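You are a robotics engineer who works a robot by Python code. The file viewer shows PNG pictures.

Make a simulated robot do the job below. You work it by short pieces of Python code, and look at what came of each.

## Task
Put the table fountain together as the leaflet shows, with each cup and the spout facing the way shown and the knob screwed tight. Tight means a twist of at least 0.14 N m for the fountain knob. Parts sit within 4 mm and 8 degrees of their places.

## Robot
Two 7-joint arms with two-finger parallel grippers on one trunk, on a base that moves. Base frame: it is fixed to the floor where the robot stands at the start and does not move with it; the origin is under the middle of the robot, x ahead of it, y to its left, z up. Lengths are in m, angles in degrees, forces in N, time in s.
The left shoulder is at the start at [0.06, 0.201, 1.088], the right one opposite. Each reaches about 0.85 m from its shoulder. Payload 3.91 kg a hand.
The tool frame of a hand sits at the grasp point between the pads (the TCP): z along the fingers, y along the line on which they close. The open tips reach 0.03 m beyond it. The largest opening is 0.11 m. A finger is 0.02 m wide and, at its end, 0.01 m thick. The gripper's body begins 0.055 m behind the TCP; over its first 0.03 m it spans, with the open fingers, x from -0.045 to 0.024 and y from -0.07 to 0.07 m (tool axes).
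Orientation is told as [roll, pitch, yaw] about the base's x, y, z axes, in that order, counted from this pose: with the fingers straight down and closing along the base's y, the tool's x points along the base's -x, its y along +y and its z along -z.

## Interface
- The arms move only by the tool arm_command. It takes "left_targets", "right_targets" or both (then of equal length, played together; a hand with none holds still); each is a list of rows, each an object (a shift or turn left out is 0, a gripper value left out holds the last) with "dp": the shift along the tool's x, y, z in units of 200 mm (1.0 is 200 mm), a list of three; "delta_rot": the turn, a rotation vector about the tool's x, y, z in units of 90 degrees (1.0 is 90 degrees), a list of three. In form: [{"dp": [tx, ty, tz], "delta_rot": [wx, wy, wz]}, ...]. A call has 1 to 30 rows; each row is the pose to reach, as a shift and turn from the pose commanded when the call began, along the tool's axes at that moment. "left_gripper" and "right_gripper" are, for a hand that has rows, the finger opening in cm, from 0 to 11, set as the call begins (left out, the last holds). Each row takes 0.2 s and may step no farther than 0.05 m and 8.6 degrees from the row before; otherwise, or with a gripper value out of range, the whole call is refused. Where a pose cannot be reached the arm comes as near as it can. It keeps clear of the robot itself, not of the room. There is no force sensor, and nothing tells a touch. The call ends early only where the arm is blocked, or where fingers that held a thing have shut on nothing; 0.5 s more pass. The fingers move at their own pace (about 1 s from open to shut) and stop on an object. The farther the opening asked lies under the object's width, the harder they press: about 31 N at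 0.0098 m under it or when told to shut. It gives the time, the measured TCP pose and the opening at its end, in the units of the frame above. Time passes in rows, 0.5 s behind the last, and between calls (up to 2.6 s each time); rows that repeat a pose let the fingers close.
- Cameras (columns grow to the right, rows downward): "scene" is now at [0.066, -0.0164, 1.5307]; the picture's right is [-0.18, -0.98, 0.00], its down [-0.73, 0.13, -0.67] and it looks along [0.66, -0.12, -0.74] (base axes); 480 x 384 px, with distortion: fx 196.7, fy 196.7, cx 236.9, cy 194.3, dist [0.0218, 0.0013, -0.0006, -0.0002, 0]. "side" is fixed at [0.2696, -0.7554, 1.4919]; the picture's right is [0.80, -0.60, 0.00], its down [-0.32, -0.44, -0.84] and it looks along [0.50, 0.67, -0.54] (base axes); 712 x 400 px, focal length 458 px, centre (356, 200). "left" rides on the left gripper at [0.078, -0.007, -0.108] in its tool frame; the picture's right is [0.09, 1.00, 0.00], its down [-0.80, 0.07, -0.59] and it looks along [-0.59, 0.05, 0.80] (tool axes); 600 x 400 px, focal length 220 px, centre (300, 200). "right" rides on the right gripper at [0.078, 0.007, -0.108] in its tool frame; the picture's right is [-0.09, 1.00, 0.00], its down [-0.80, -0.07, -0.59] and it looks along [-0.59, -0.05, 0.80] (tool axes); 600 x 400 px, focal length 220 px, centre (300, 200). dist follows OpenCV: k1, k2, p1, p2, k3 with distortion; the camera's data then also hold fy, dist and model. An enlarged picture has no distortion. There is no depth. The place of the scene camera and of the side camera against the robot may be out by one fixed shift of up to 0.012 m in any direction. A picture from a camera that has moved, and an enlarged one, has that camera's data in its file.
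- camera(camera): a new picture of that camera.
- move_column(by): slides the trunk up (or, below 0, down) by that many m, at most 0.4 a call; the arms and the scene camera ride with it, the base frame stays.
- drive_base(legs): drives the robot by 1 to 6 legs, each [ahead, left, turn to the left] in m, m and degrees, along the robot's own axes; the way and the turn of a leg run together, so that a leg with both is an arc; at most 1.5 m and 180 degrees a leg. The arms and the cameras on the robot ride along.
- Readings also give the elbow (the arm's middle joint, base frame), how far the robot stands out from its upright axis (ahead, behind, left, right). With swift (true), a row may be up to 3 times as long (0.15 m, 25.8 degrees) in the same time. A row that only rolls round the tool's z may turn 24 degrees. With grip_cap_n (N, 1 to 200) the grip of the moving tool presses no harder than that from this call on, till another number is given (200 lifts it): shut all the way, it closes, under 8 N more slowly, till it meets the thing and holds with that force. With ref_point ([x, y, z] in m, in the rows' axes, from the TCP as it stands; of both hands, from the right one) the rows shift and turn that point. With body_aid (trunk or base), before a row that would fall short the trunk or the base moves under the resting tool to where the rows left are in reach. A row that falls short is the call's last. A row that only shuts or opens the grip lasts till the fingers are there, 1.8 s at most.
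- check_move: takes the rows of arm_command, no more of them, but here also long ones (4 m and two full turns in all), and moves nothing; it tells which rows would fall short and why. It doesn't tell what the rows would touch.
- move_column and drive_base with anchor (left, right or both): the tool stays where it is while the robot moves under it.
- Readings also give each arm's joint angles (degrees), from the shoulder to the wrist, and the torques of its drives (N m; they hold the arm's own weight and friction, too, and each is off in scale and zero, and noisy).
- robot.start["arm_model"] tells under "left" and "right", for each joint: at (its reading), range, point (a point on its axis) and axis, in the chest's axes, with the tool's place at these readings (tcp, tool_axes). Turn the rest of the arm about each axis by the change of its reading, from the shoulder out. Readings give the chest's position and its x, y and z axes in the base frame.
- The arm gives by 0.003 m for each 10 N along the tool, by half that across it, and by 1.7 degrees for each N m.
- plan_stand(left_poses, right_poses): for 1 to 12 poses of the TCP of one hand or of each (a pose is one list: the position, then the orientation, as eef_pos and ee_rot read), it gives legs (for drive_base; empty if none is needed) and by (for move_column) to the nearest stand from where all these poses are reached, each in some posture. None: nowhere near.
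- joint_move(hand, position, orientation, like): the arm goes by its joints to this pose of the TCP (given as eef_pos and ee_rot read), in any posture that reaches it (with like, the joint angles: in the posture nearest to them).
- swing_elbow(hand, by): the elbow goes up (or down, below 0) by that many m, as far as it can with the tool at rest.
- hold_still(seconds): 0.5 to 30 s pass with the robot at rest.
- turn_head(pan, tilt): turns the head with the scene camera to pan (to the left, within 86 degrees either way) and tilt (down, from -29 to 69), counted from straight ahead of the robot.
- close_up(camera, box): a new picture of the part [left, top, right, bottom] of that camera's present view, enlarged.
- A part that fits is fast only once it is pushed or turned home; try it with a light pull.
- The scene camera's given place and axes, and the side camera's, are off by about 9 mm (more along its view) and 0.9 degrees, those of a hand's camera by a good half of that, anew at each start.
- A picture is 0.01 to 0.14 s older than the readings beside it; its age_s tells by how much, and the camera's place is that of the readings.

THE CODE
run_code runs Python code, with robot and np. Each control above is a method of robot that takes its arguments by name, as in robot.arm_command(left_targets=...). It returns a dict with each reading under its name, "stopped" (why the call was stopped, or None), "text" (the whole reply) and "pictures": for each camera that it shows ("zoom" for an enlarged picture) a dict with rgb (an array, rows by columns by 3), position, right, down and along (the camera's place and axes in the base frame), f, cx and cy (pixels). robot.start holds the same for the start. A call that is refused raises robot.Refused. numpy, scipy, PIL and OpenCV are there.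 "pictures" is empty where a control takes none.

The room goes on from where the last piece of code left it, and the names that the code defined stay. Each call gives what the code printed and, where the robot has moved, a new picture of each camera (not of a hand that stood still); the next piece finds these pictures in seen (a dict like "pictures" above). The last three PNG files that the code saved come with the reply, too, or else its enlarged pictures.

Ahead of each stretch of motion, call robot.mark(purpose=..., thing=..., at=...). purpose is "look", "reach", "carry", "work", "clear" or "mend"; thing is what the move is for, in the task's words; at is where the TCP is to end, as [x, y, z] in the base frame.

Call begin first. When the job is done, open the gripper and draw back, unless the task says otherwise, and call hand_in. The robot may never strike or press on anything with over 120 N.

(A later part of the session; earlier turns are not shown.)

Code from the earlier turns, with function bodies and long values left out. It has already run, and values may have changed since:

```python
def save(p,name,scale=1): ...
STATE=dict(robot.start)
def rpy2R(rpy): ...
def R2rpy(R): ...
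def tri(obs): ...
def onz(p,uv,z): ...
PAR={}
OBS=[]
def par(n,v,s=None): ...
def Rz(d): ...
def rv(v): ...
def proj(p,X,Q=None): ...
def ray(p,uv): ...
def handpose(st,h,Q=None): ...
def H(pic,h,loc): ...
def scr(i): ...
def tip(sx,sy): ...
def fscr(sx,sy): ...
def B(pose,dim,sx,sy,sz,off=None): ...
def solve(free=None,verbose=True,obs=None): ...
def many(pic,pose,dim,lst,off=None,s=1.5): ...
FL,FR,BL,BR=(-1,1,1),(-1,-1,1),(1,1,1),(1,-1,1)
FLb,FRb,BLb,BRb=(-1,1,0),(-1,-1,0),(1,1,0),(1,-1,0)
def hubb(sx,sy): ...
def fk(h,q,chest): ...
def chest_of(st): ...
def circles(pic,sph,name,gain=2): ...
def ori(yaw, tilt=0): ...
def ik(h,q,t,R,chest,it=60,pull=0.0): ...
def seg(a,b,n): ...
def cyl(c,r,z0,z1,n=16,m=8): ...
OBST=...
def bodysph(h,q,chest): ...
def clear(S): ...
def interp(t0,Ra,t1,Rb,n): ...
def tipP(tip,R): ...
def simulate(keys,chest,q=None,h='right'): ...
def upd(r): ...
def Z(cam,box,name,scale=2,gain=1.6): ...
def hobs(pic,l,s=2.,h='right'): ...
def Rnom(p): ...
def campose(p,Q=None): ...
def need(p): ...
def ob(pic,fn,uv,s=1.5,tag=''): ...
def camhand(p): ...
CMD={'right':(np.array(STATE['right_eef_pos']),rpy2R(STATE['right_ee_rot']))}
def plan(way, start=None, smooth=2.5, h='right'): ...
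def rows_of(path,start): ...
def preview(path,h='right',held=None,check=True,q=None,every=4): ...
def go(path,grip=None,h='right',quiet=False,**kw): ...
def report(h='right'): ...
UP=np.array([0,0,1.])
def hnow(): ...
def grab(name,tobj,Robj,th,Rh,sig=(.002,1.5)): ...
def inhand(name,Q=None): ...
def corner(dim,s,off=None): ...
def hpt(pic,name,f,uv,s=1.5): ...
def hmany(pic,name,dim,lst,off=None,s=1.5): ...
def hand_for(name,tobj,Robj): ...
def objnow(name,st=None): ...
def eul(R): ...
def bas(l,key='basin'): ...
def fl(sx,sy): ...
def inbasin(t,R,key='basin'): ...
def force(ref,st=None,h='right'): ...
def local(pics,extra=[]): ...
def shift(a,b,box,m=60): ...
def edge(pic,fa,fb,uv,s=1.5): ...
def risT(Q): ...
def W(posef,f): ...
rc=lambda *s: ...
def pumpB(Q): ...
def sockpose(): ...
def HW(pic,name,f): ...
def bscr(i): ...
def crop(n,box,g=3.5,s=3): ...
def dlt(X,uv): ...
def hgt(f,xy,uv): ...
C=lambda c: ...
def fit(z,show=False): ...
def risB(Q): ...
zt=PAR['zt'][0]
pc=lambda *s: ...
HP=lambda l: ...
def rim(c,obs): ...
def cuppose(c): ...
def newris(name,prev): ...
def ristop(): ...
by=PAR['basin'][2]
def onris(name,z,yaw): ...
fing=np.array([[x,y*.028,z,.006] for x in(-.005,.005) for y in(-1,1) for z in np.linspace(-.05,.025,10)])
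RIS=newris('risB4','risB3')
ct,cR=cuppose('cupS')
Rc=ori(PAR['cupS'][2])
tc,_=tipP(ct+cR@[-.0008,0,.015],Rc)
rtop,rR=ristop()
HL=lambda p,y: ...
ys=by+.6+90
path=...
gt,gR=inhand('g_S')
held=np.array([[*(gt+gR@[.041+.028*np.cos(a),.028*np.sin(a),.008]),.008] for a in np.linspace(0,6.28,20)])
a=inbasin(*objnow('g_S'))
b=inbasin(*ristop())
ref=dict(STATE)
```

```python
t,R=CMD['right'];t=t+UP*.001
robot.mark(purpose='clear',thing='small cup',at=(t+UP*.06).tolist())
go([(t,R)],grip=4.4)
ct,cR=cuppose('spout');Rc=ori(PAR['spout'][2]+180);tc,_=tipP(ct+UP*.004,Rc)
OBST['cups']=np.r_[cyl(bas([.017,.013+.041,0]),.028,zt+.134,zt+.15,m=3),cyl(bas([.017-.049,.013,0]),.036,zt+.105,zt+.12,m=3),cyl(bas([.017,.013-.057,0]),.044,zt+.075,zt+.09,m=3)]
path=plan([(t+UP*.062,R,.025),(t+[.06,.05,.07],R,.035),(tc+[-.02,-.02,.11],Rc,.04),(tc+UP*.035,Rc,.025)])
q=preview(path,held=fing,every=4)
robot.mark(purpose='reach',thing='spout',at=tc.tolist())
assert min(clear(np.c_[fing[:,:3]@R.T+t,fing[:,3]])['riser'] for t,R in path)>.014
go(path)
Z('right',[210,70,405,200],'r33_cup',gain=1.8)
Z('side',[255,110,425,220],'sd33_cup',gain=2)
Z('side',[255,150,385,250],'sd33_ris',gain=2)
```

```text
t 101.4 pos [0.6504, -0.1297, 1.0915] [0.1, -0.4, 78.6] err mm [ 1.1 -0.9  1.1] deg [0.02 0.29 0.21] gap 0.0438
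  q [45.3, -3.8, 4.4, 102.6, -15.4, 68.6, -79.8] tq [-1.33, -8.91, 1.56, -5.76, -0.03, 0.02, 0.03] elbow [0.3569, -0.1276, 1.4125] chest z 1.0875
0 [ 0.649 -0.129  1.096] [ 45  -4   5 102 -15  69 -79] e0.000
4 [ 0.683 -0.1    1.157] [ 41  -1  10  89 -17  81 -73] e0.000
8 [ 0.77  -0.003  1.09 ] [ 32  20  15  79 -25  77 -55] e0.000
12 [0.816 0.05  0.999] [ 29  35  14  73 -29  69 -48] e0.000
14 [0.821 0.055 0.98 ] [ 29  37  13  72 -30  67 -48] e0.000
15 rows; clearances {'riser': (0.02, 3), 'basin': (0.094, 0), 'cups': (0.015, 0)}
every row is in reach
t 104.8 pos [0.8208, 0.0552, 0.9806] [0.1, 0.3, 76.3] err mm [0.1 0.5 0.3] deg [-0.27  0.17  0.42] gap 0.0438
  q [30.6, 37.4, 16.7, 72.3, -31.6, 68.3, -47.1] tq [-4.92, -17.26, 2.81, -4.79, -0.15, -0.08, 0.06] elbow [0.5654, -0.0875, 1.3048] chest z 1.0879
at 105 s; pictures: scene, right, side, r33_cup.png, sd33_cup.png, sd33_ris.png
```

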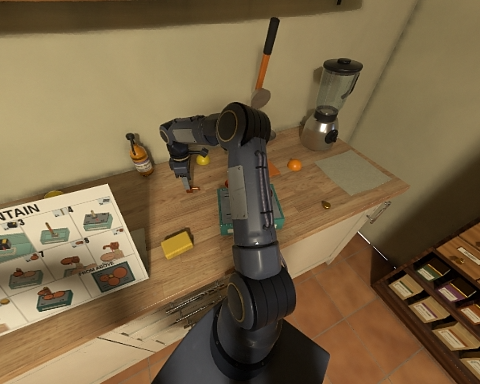

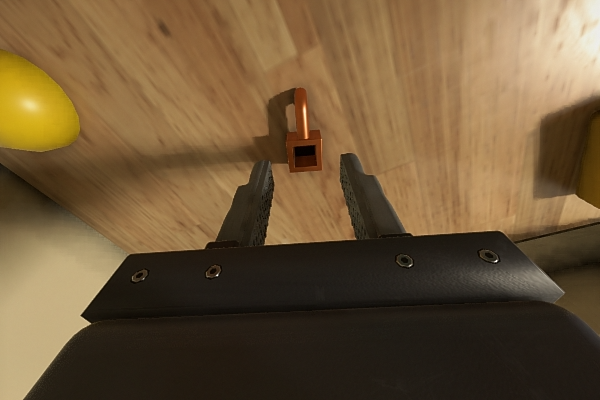

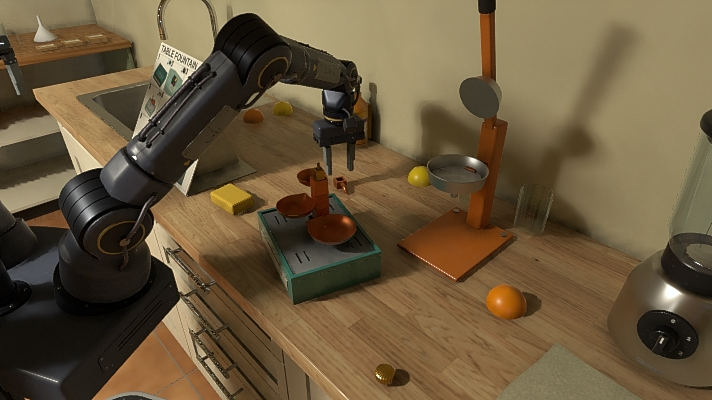

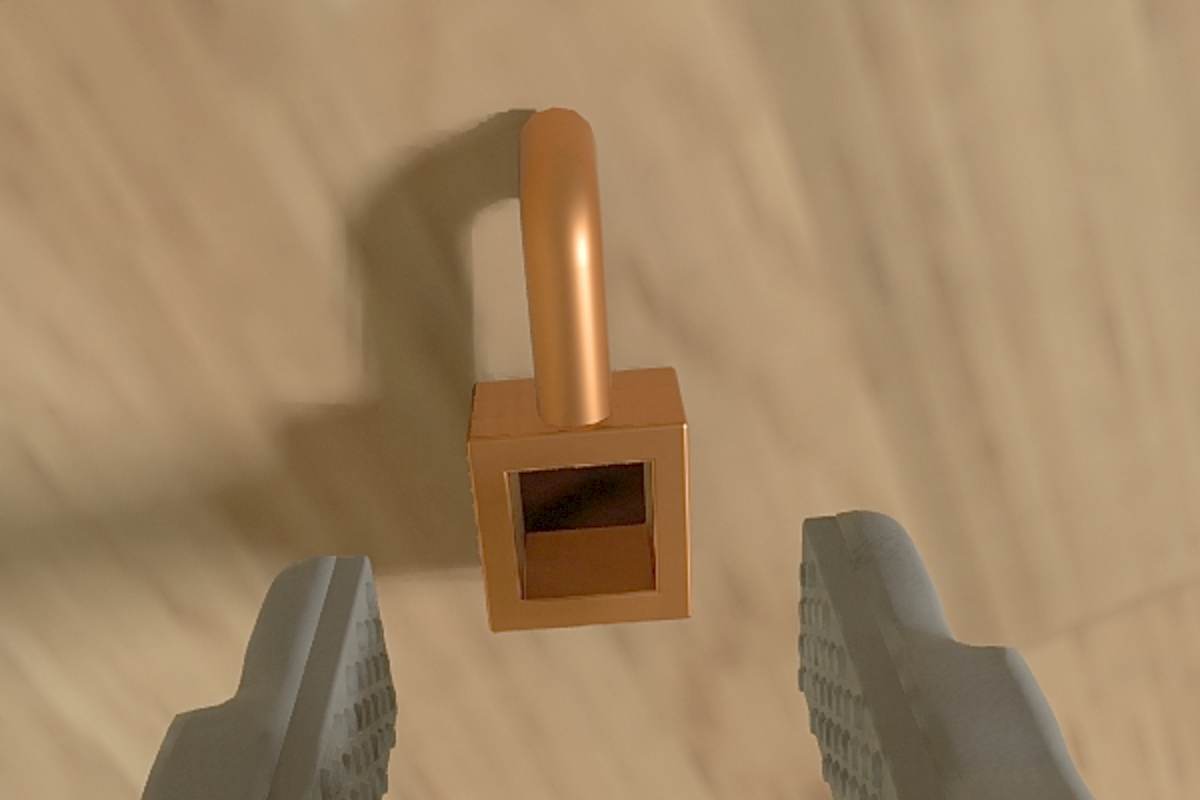

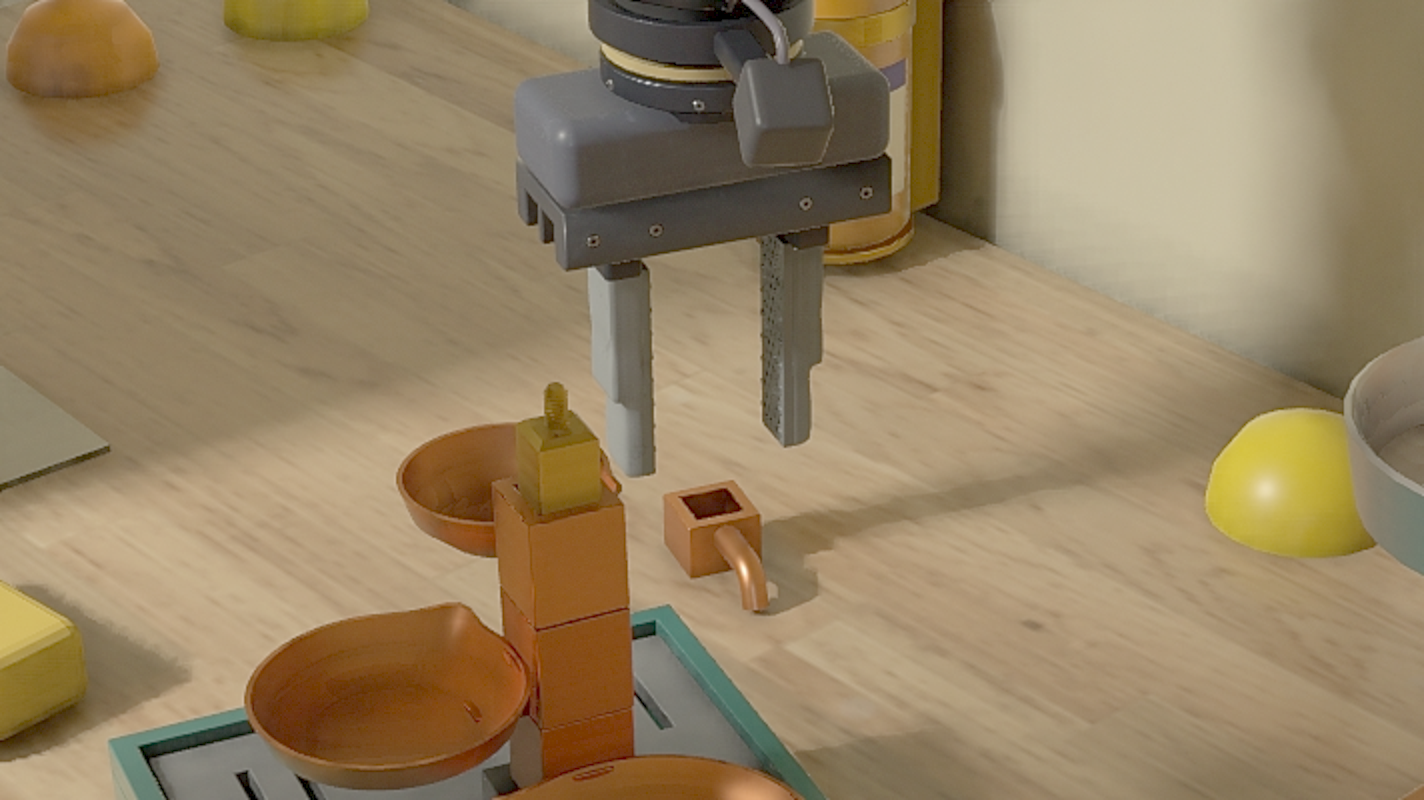

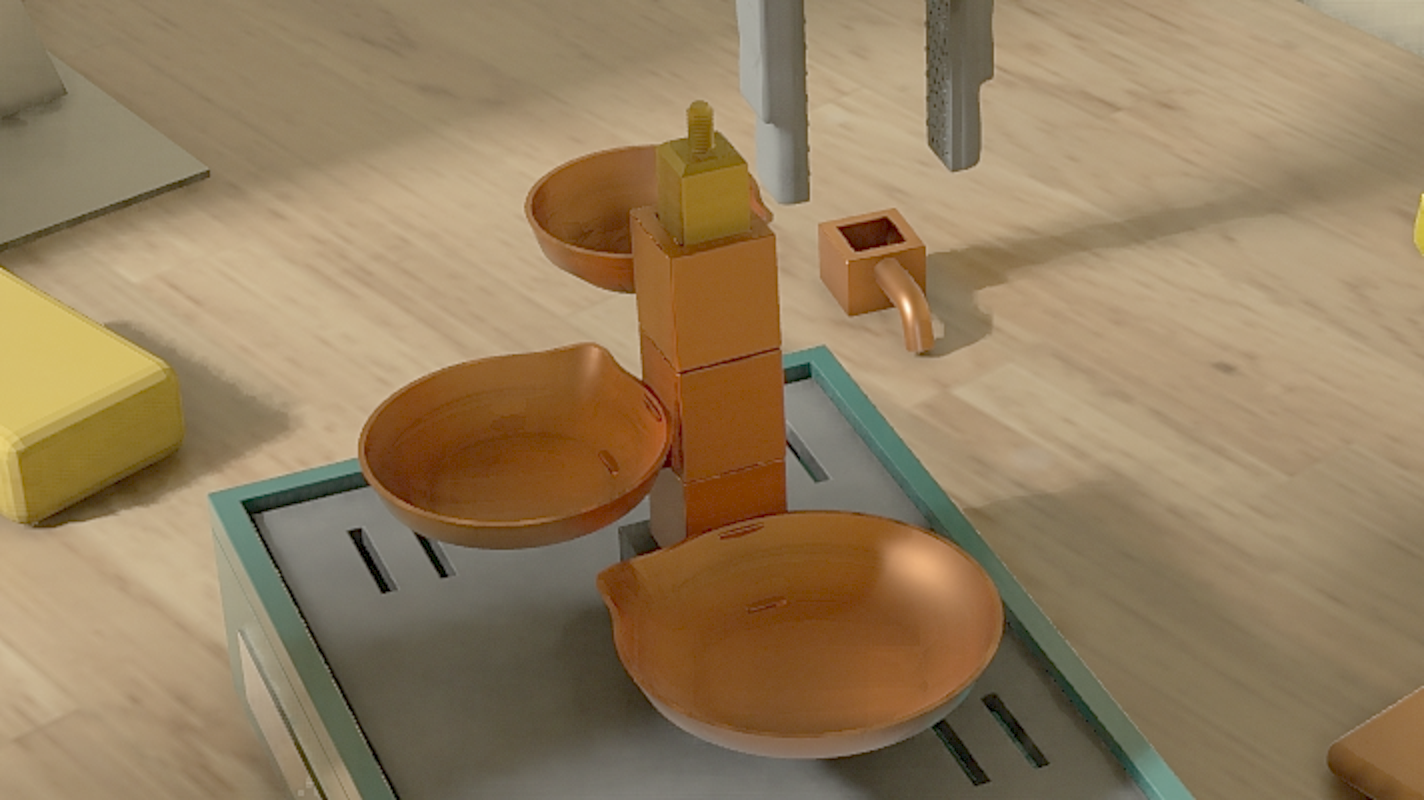

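```python
many('r33_cup','spout','spout_d',[(BLb,(475,383)),(BRb,(674,367)),(BL,(466,441)),(BR,(688,423)),(FL,(491,633)),(FR,(691,617))],s=2)
hobs('sd33_cup',[(scr(2),(593,241)),(scr(1),(656,231)),(scr(-1),(806,203)),(scr(-2),(867,193))],1.3)
solve(['h_right_104.8','spout','spout_d']);CMD['right']=hnow()
RIS=newris('risB5','risB4');s=shift('sd29_ris','sd33_ris',(665,95,750,200));print(s)
for c,uv in [((-1,1,1),(655,146)),((-1,-1,1),(680,176)),((1,-1,1),(748,163))]: ob('sd33_ris',W(RIS,rc(*c)),uv,1.2)
solve(['risB5'],obs=OBS[-3:]);print(inbasin(*ristop()))
ct,cR=cuppose('spout');Rc=ori(PAR['spout'][2]+180);tc,_=tipP(ct+UP*.004,Rc)
go(plan([(tc,Rc,.016)],smooth=2))
go([CMD['right']],grip=0)
Z('right',[210,110,405,240],'r34_cup',gain=1.8)
Z('side',[270,125,420,210],'sd34_cup',gain=2)
```

```text
spout [   0.8207    0.0547 -104.1848] +- [0.0001 0.0001 0.2376]
spout_d [0.0127 0.0191] +- [0.0001 0.0001]
rms 0.5918081585630891
  bad sd18_plate [270. 296.] [ 2.5183 -3.346 ]
  bad sd18_plate [649. 348.] [-0.7578  4.029 ]
  bad sd31_cup [635. 507.] [-0.5296 -4.2473]
true hand [0.8207 0.0551 0.9815] [ 0.2351  0.2813 76.335 ] minus cmd mm [0.1 0.4 1.2] [-0.22  0.3   0.45]
[-2.69 -3.55  0.95]
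risB5 [ 0.0162  0.013   0.0244 -0.2798  0.5463  0.3063] +- [0.0004 0.0004 0.0001 0.1878 0.159  0.9631]
rms 0.5026419302477322
(array([0.0177, 0.0137, 0.1819]), array([-0.2783,  0.547 ,  0.3049]))
t 106.2 pos [0.8223, 0.054, 0.9447] [-0.3, -0.2, 75.8] err mm [ 1.6 -0.7 -0.6] deg [ 0.12 -0.34 -0.02] gap 0.0438
  q [31.4, 40.1, 15.5, 74.4, -32.5, 62.8, -45.9] tq [-5.16, -17.43, 2.98, -4.87, -0.06, 0.04, 0.07] elbow [0.5784, -0.086, 1.2878] chest z 1.0879
t 107.1 pos [0.8219, 0.0545, 0.9449] [-0.3, -0.2, 75.8] err mm [ 1.2 -0.2 -0.4] deg [ 0.12 -0.34 -0.02] gap 0.0252
  q [31.3, 40.1, 15.5, 74.4, -32.5, 62.9, -45.8] tq [-4.74, -17.92, 2.98, -4.66, -0.05, -0.01, 0.01] elbow [0.5773, -0.0852, 1.2911] chest z 1.0879
at 107 s; pictures: scene, right, side, r34_cup.png, sd34_cup.png
```

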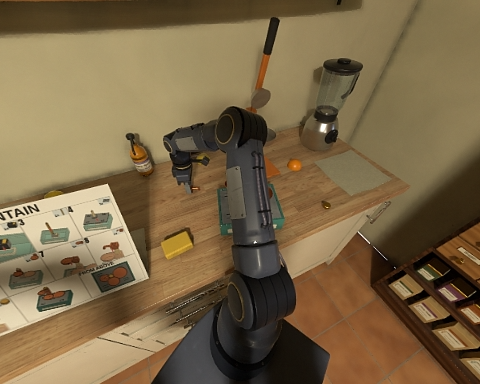

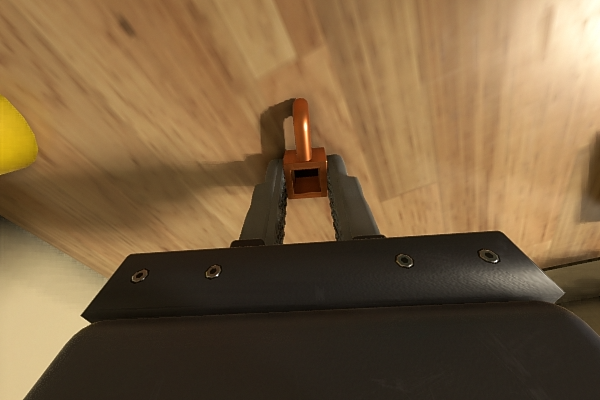

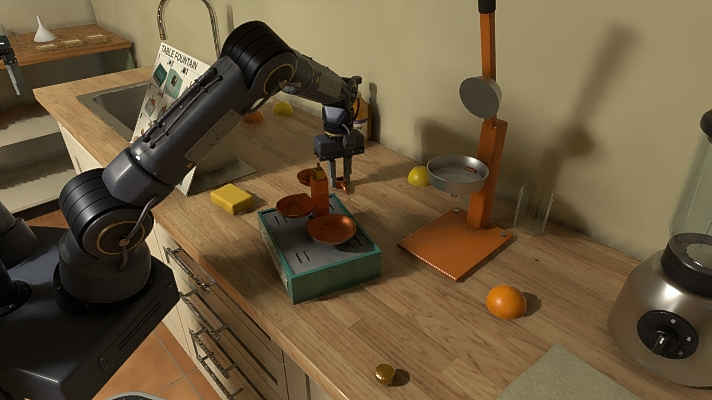

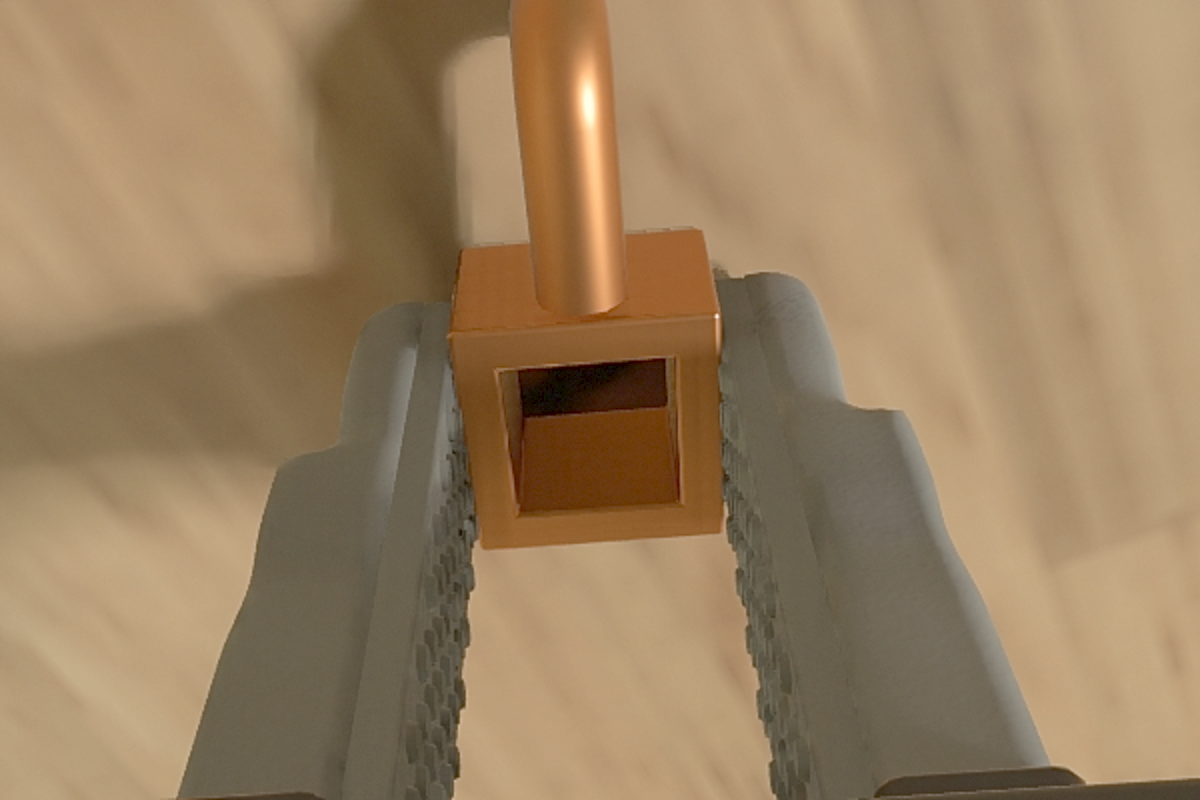

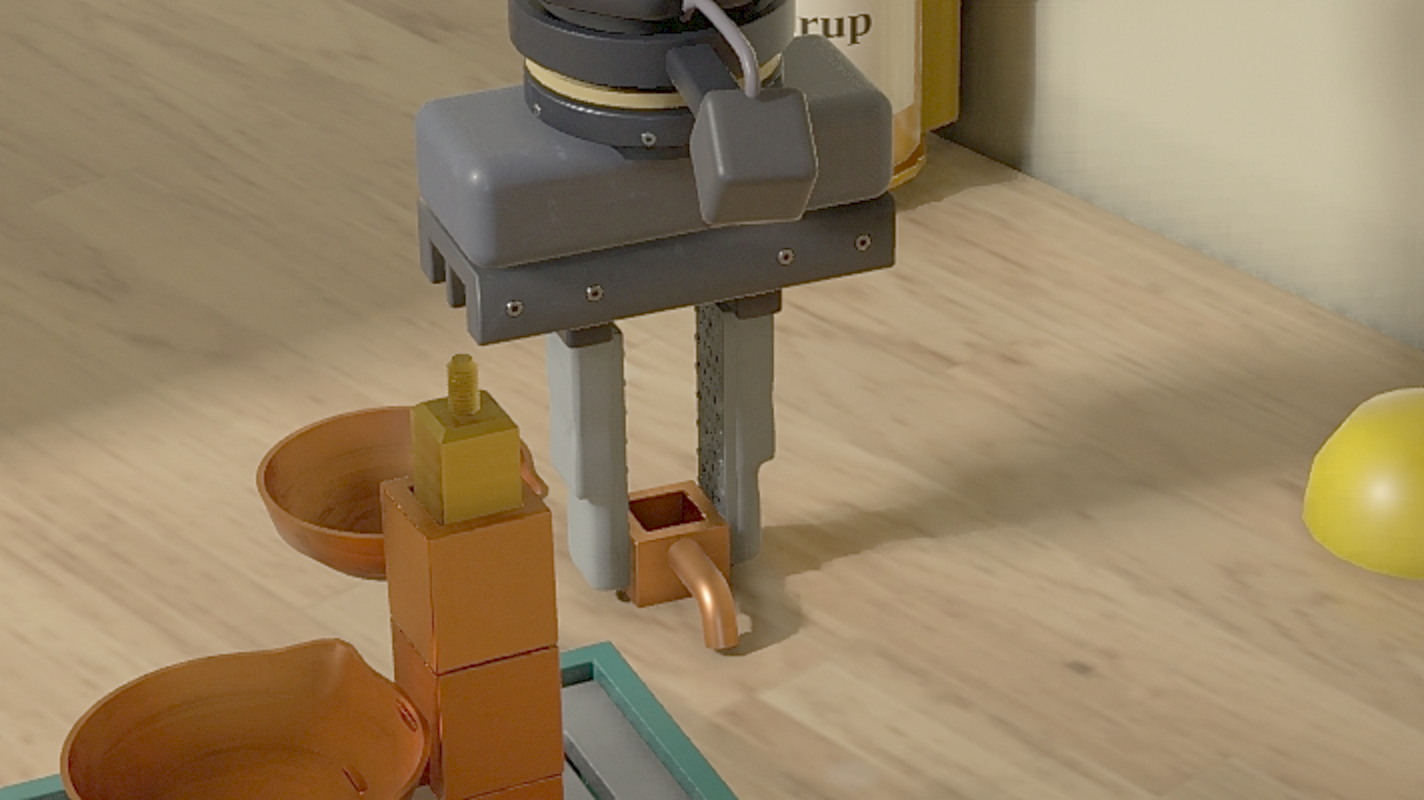

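```python
grab('g_P',ct,cR,np.array(STATE['right_eef_pos']),rpy2R(STATE['right_ee_rot']),sig=(.001,.4))
hmany('r34_cup','g_P','spout_d',[(BLb,(461,250)),(BRb,(701,228)),(BL,(448,335)),(BR,(719,314)),(FL,(481,551)),(FR,(724,532))],s=2)
hobs('sd34_cup',[(scr(2),(514,308)),(scr(1),(595,293)),(scr(-1),(785,257)),(scr(-2),(863,243))],1.3)
hmany('sd34_cup','g_P','spout_d',[(BRb,(638,608)),(BL,(729,523)),(FL,(693,480))])
local(['r34_cup','sd34_cup'],['g_P'])
rtop,rR=ristop();HL=lambda p,y:hand_for('g_P',p,Rz(y));ys=by+.3-270
path=plan([(*HL(ct+[-.003,-.003,.04],-115),.025),(*HL([.75,-.02,1.125],-195),.04,8.2),(*HL([*rtop[:2],1.128],ys+6),.03,8.2),(*HL(rtop+UP*.009,ys),.01)])
gt,gR=inhand('g_P');held=np.array([[*(gt+gR@[x,0,.008]),.012] for x in np.linspace(0,.045,5)])
preview(path[:-3],held=held,every=5)
robot.mark(purpose='carry',thing='spout',at=HL(np.r_[rtop[:2],zt+.1635],ys)[0].tolist())
go(path)
Z('right',[210,80,405,210],'r35_cup',gain=1.8)
Z('side',[245,95,395,205],'sd35_cup',gain=2)
Z('scene',[205,135,285,199],'sc35_cup',scale=2.5,gain=2.2)
```

```text
g_P [ 0.0008  0.0001  0.0342  0.0277  0.1544 -0.0475] +- [0.0002 0.0001 0.0003 0.3103 0.3292 0.2498]
rms 0.4927889976118752
0 [0.82  0.054 0.95 ] [ 31  40  15  74 -32  64 -45] e0.000
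5 [0.798 0.03  1.038] [ 28  28  11  77 -26  71 -16] e0.000
10 [ 0.764 -0.006  1.125] [ 24  16   5  77 -21  81  18] e0.000
15 [ 0.721 -0.052  1.16 ] [ 23   6   0  82 -19  84  52] e0.000
20 [ 0.671 -0.105  1.162] [ 26  -3  -5  90 -18  83  84] e0.000
23 [ 0.651 -0.127  1.153] [ 29  -7  -6  94 -18  81  99] e0.000
24 rows; clearances {'basin': (0.055, 4), 'cups': (0.054, 23), 'riser': (0.009, 23)}
every row is in reach
t 113.0 pos [0.6483, -0.1267, 1.1346] [-0.2, -0.1, -102.0] err mm [-1.9  0.3 -1.8] deg [ 0.23 -0.12 -0.39] gap 0.0252
  q [28.0, -6.1, -8.3, 97.2, -17.3, 77.5, 103.5] tq [-1.23, -7.43, 1.97, -5.75, 0.01, -0.06, 0.01] elbow [0.3431, -0.1322, 1.4105] chest z 1.0878
at 113 s; pictures: scene, right, side, r35_cup.png, sd35_cup.png, sc35_cup.png
```

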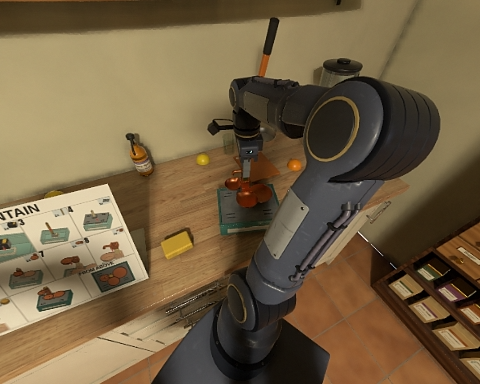

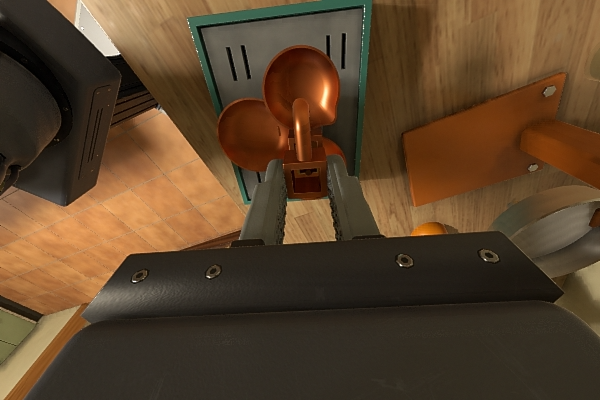

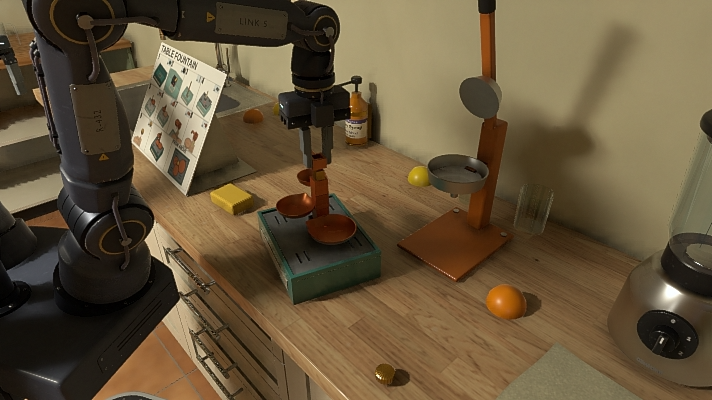

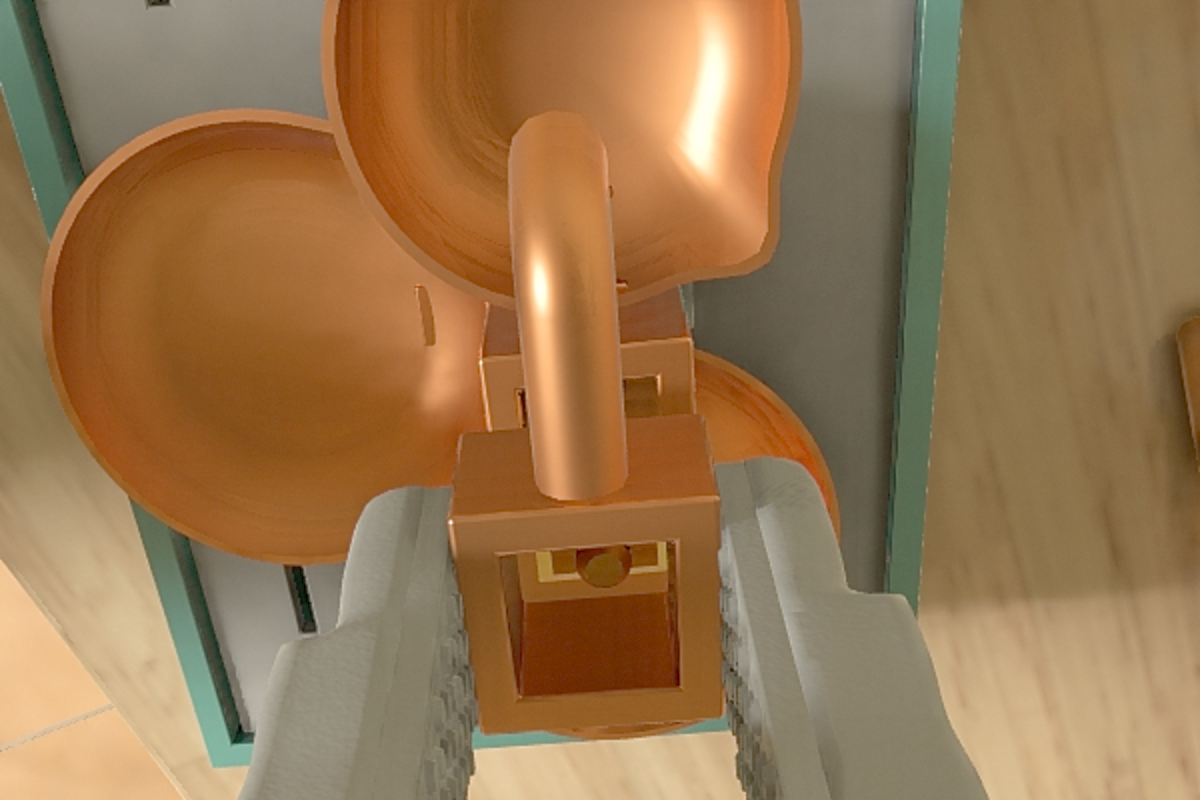

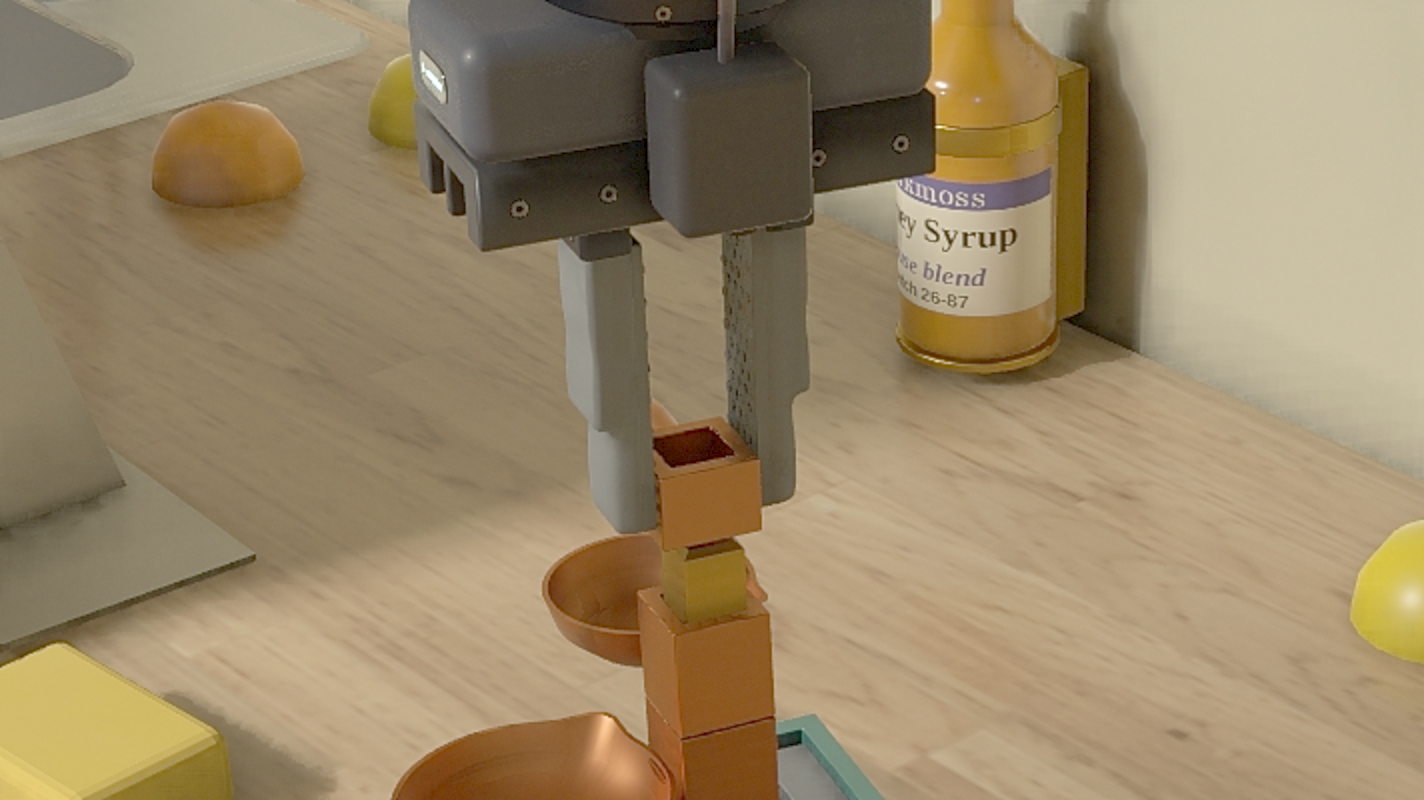

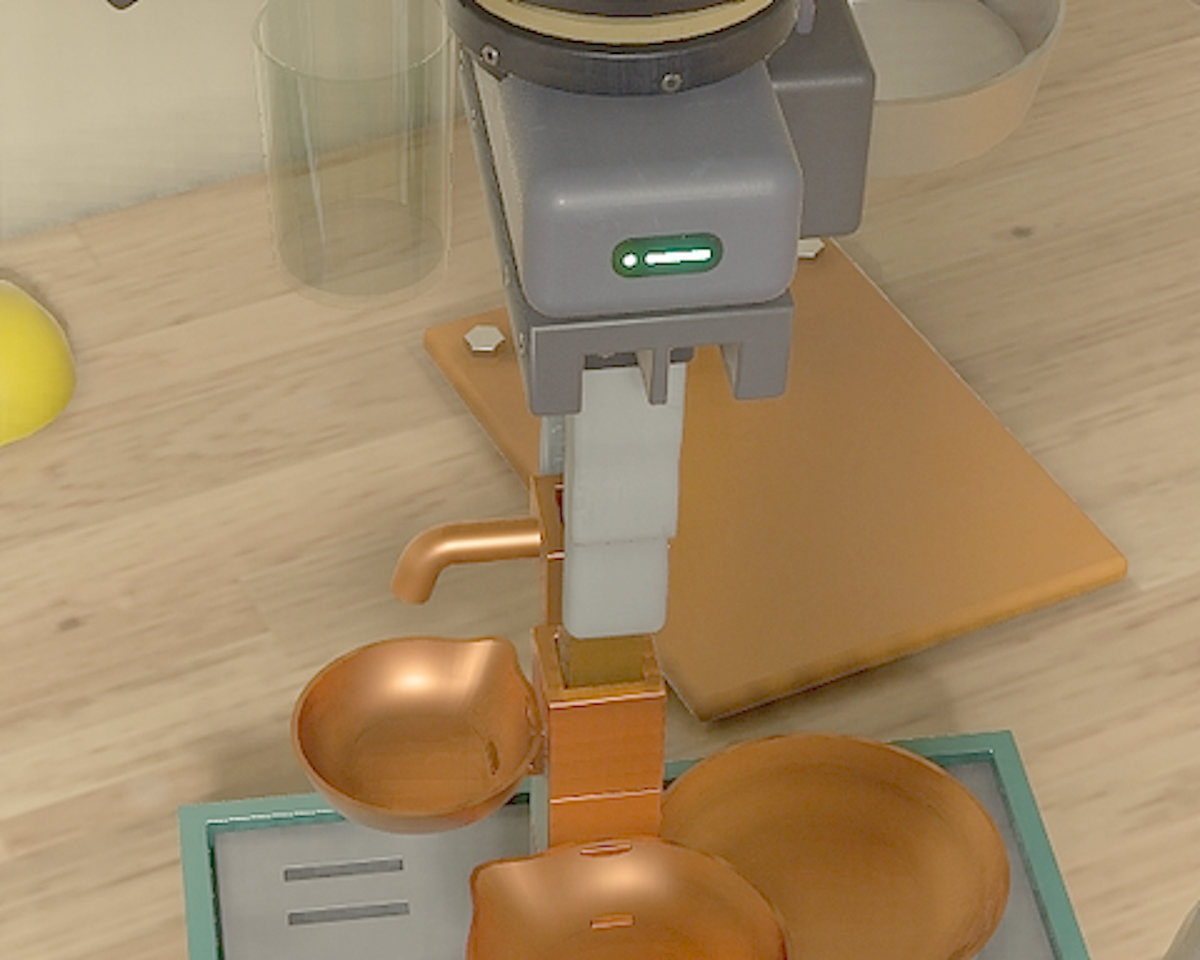

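```python
hmany('sd35_cup','g_P','spout_d',[(FRb,(663,551)),(FLb,(762,530)),(FR,(660,479)),(FL,(760,458)),(BL,(721,417))])
hobs('sd35_cup',[(bscr(-2),(519,209)),(bscr(-1),(609,194)),(bscr(1),(818,158)),(bscr(2),(900,144))],1.3)
hmany('sc35_cup','g_P','spout_d',[(BL,(531,478)),(BR,(548,557))],s=2)
many('sc35_cup','basin','basin_d',[(BL,(178,807)),(BR,(1011,730))],s=2)
for c,uv in [((-1,-1,1),(539,583)),((1,-1,1),(667,571))]: ob('r35_cup',W(RIS,rc(*c)),uv,2)
many('r35_cup','basin','basin_d',[(FR,(213,768))],s=2)
local(['r35_cup','sd35_cup','sc35_cup','r34_cup'],['g_P']);CMD['right']=hnow();a=inbasin(*objnow('g_P'));b=inbasin(*ristop());print('spout',*a,'riser',*b)
assert np.linalg.norm((a[0]-b[0])[:2])<.0025
ref=dict(STATE)
go(plan([(*onris('g_P',.186,90),.003),(*onris('g_P',.178,90),.005),(*onris('g_P',.1612,90),.006)],smooth=1.5));print(force(ref))
Z('side',[245,115,395,225],'sd36_cup',gain=2)
Z('right',[210,80,405,210],'r36_cup',gain=1.8)
```

```text
g_P [ 0.0016 -0.0002  0.0328  1.4099  0.2489  0.5698] +- [0.0003 0.0002 0.0005 0.5547 0.3493 0.3288]
rms 24.199717352154508
  bad sd35_cup [663. 551.] [ 96.5452 -29.0608]
  bad sd35_cup [762. 530.] [-100.5452   10.3418]
  bad sd35_cup [660. 479.] [ 98.6651 -26.7294]
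  bad sd35_cup [760. 458.] [-100.6878   12.1112]
  bad sd35_cup [721. 417.] [-96.7805   8.7774]
  bad sc35_cup [531. 478.] [ 6.9872 70.3076]
  bad sc35_cup [548. 557.] [-24.9082 -86.5443]
true hand [ 0.6496 -0.1255  1.1341] [  -0.2463   -0.0928 -102.0341] minus cmd mm [-0.7  1.5 -2.3] [ 0.25 -0.08 -0.42]
spout [0.0165 0.0159 0.19  ] [ 1.3564 -0.347  89.2535] riser [0.0177 0.0137 0.1819] [-0.2783  0.547   0.3049]
Traceback (most recent call last):
  File "code72", line 9, in <module>
    assert np.linalg.norm((a[0]-b[0])[:2])<.0025
           ^^^^^^^^^^^^^^^^^^^^^^^^^^^^^^^^^^^^^
AssertionError
at 113 s; pictures: none, as the robot has not moved
```

```python
bad=[(663,551),(762,530),(660,479),(760,458),(721,417),(531,478),(548,557)]
OBS[:]=[o for o in OBS if not(o[0] in('sd35_cup','sc35_cup') and tuple(o[2].astype(int)) in bad)]
hmany('sd35_cup','g_P','spout_d',[(FLb,(663,551)),(FRb,(762,530)),(FL,(660,479)),(FR,(760,458)),(BR,(721,417))])
hmany('sc35_cup','g_P','spout_d',[(BR,(531,478)),(BL,(548,557))],s=2)
local(['r35_cup','sd35_cup','sc35_cup','r34_cup'],['g_P']);CMD['right']=hnow();a=inbasin(*objnow('g_P'));b=inbasin(*ristop());print('spout',*a,'riser',*b)
assert np.linalg.norm((a[0]-b[0])[:2])<.0025
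ref=dict(STATE)
go(plan([(*onris('g_P',.186,90),.003),(*onris('g_P',.178,90),.005),(*onris('g_P',.1612,90),.006)],smooth=1.5));print(force(ref))
Z('side',[245,115,395,225],'sd36_cup',gain=2)
Z('right',[210,80,405,210],'r36_cup',gain=1.8)
```

```text
g_P [0.0006 0.     0.0345 0.123  0.0841 0.0187] +- [0.0002 0.0001 0.0002 0.2823 0.3172 0.2308]
rms 0.7390826914649665
  bad r35_cup [667. 571.] [ 4.851  -3.2362]
true hand [ 0.6494 -0.1257  1.134 ] [  -0.2435   -0.1093 -101.9976] minus cmd mm [-0.2 -0.1 -0.1] [-0.02  0.    0.04]
spout [0.0165 0.0148 0.1882] [ 0.0664 -0.1747 89.8491] riser [0.0177 0.0137 0.1819] [-0.2783  0.547   0.3049]
t 114.6 pos [0.6486, -0.1275, 1.1111] [0.2, -0.2, -101.5] err mm [-1.5 -0.6  4.1] deg [ 0.01 -0.39  0.05] gap 0.0252
  q [28.7, -5.3, -9.3, 100.6, -17.5, 72.5, 102.7] tq [-1.53, -4.42, 1.64, -3.49, 0.11, -0.13, 0.07] elbow [0.3511, -0.1343, 1.4089] chest z 1.088
[-0.4 -0.7  8.3]
at 115 s; pictures: scene, right, side, sd36_cup.png, r36_cup.png
```

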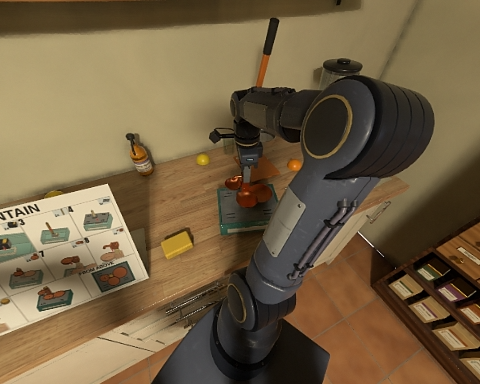

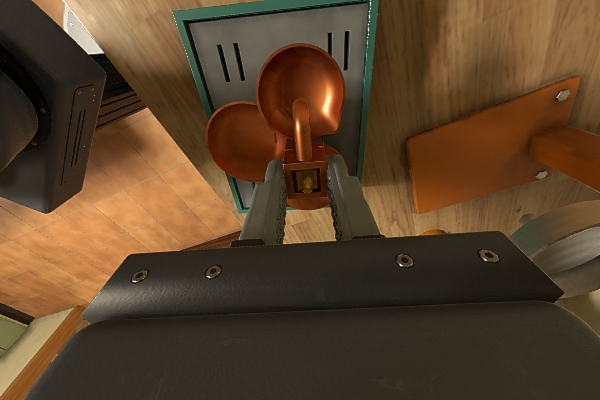

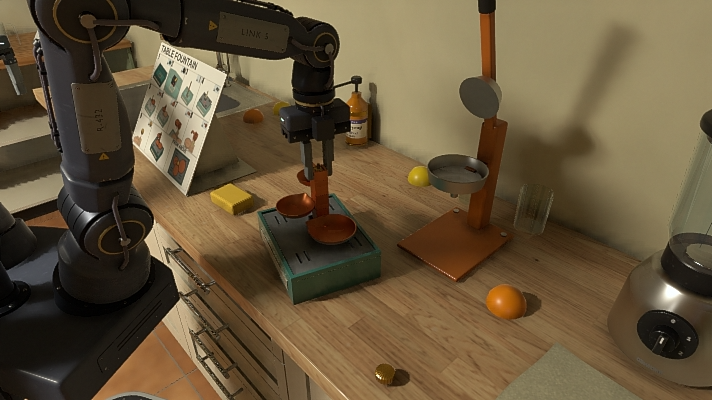

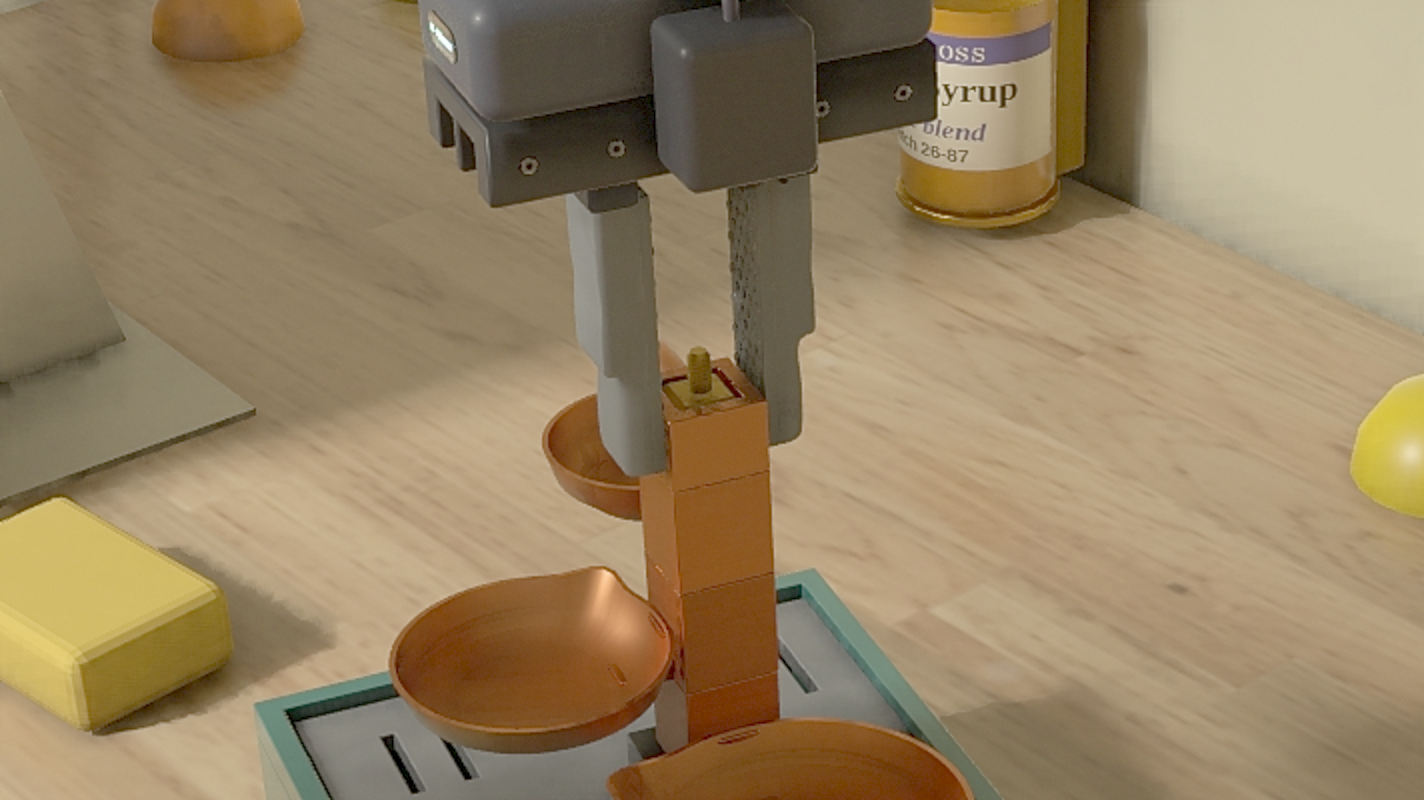

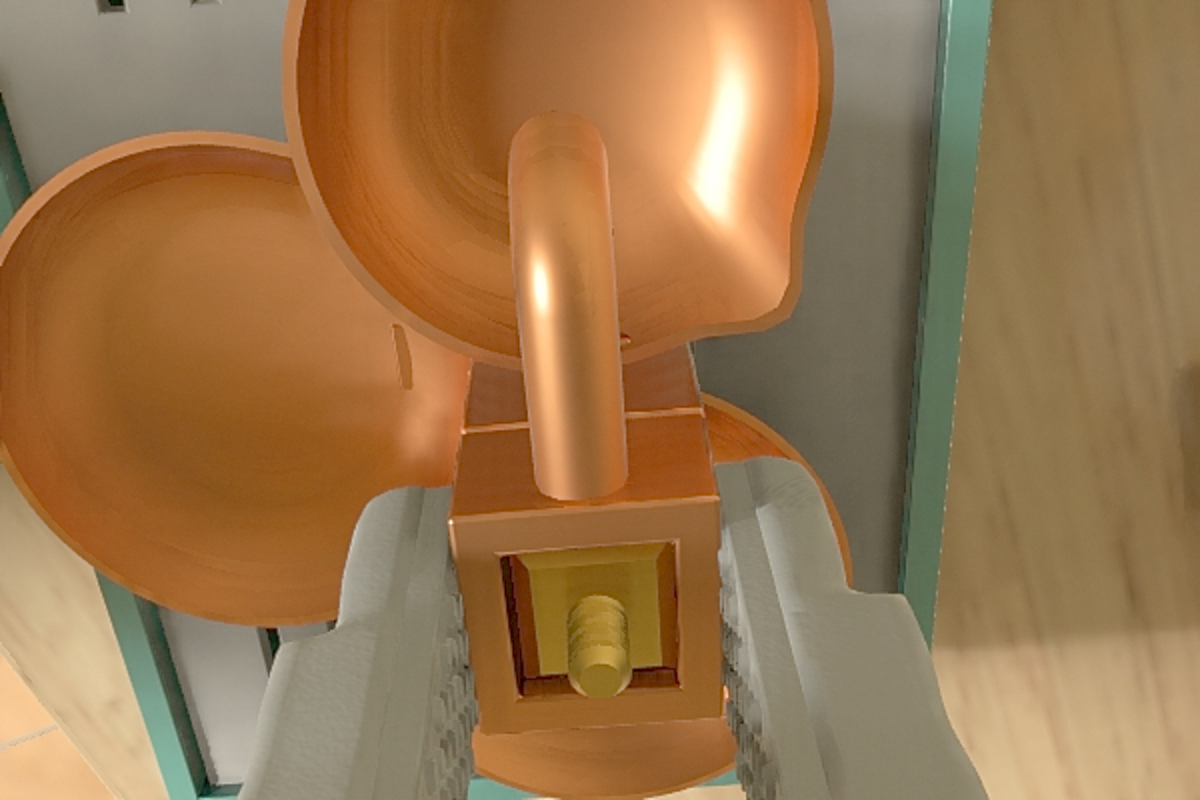

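```python
hmany('sd36_cup','g_P','spout_d',[(FLb,(673,491)),(FRb,(769,470)),(FL,(669,421)),(FR,(766,401))])
hobs('sd36_cup',[(bscr(-2),(529,166)),(bscr(-1),(617,149)),(bscr(1),(822,108)),(bscr(2),(903,92))],1.3)
many('r36_cup','basin','basin_i',[(FR,(202,797))],s=3)
local(['sd36_cup','r36_cup']);print('spout',*inbasin(*objnow('g_P')))
t,R=CMD['right'];t=t+UP*.002
robot.mark(purpose='clear',thing='spout',at=(t+UP*.05).tolist())
go([(t,R)],grip=4.4)
kn=PAR['knob'].copy();print(kn,kn[2]-zt)
Rk=ori(35);tk,_=tipP(np.r_[kn[:2],zt+.0035],Rk)
path=plan([(t+UP*.048,R,.022),(np.array([.60,-.27,1.14]),ori(-45),.035,8.2),(tk+[0,.01,.08],ori(25),.035,8.2),(tk+UP*.03,Rk,.022,8)])
q=preview(path,held=fing,every=4)
robot.mark(purpose='reach',thing='knob',at=tk.tolist())
assert min(clear(np.c_[fing[:,:3]@R.T+t,fing[:,3]])['riser'] for t,R in path)>.014
go(path)
Z('right',[230,95,380,195],'r37_knob',gain=1.6)
Z('side',[320,270,460,398],'sd37_knob',gain=2)
Z('side',[260,140,380,208],'sd37_ris',gain=2)
```

```text
rms 0.5881355064150309
spout [0.0166 0.0125 0.1652] [-0.3441 -0.0834 90.3532]
t 115.5 pos [0.6494, -0.1271, 1.1102] [0.1, -0.3, -101.5] err mm [-0.7 -0.2  1.2] deg [-0.07 -0.27  0.05] gap 0.0442
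  q [28.6, -5.2, -9.3, 100.7, -17.7, 72.5, 102.9] tq [-1.29, -7.8, 1.6, -5.42, -0.02, -0.05, -0.01] elbow [0.35, -0.1313, 1.4083] chest z 1.0877
[ 0.5557 -0.4335  0.9288] 0.01749840433972505
0 [ 0.65  -0.127  1.114] [ 28  -5  -9 100 -18  73 103] e0.000
4 [ 0.639 -0.158  1.153] [ 29  -8 -12  95 -17  81  86] e0.000
8 [ 0.611 -0.239  1.144] [ 31 -10 -25  94 -16  79  38] e0.000
12 [ 0.588 -0.313  1.108] [ 33  -5 -42  92  -9  72 -12] e0.000
16 [ 0.567 -0.383  1.055] [ 45   9 -51  89   9  66 -67] e0.000
20 [ 0.556 -0.43   0.992] [  61   20  -45   86   21   61 -105] e0.000
22 [ 0.556 -0.434  0.975] [  63   22  -44   86   23   59 -110] e0.000
23 rows; clearances {'riser': (0.021, 0), 'cups': (0.027, 0)}
every row is in reach
t 120.4 pos [0.5561, -0.4362, 0.9746] [-0.1, -0.1, 35.1] err mm [ 0.4 -2.7 -0.2] deg [-0.02 -0.14  0.1 ] gap 0.0442
  q [65.8, 21.8, -40.1, 85.7, 21.0, 58.5, -108.8] tq [-0.21, -15.56, -2.11, -4.69, -0.03, -0.11, 0.03] elbow [0.4797, -0.1836, 1.3431] chest z 1.0878
at 120 s; pictures: scene, right, side, r37_knob.png, sd37_knob.png, sd37_ris.png
```

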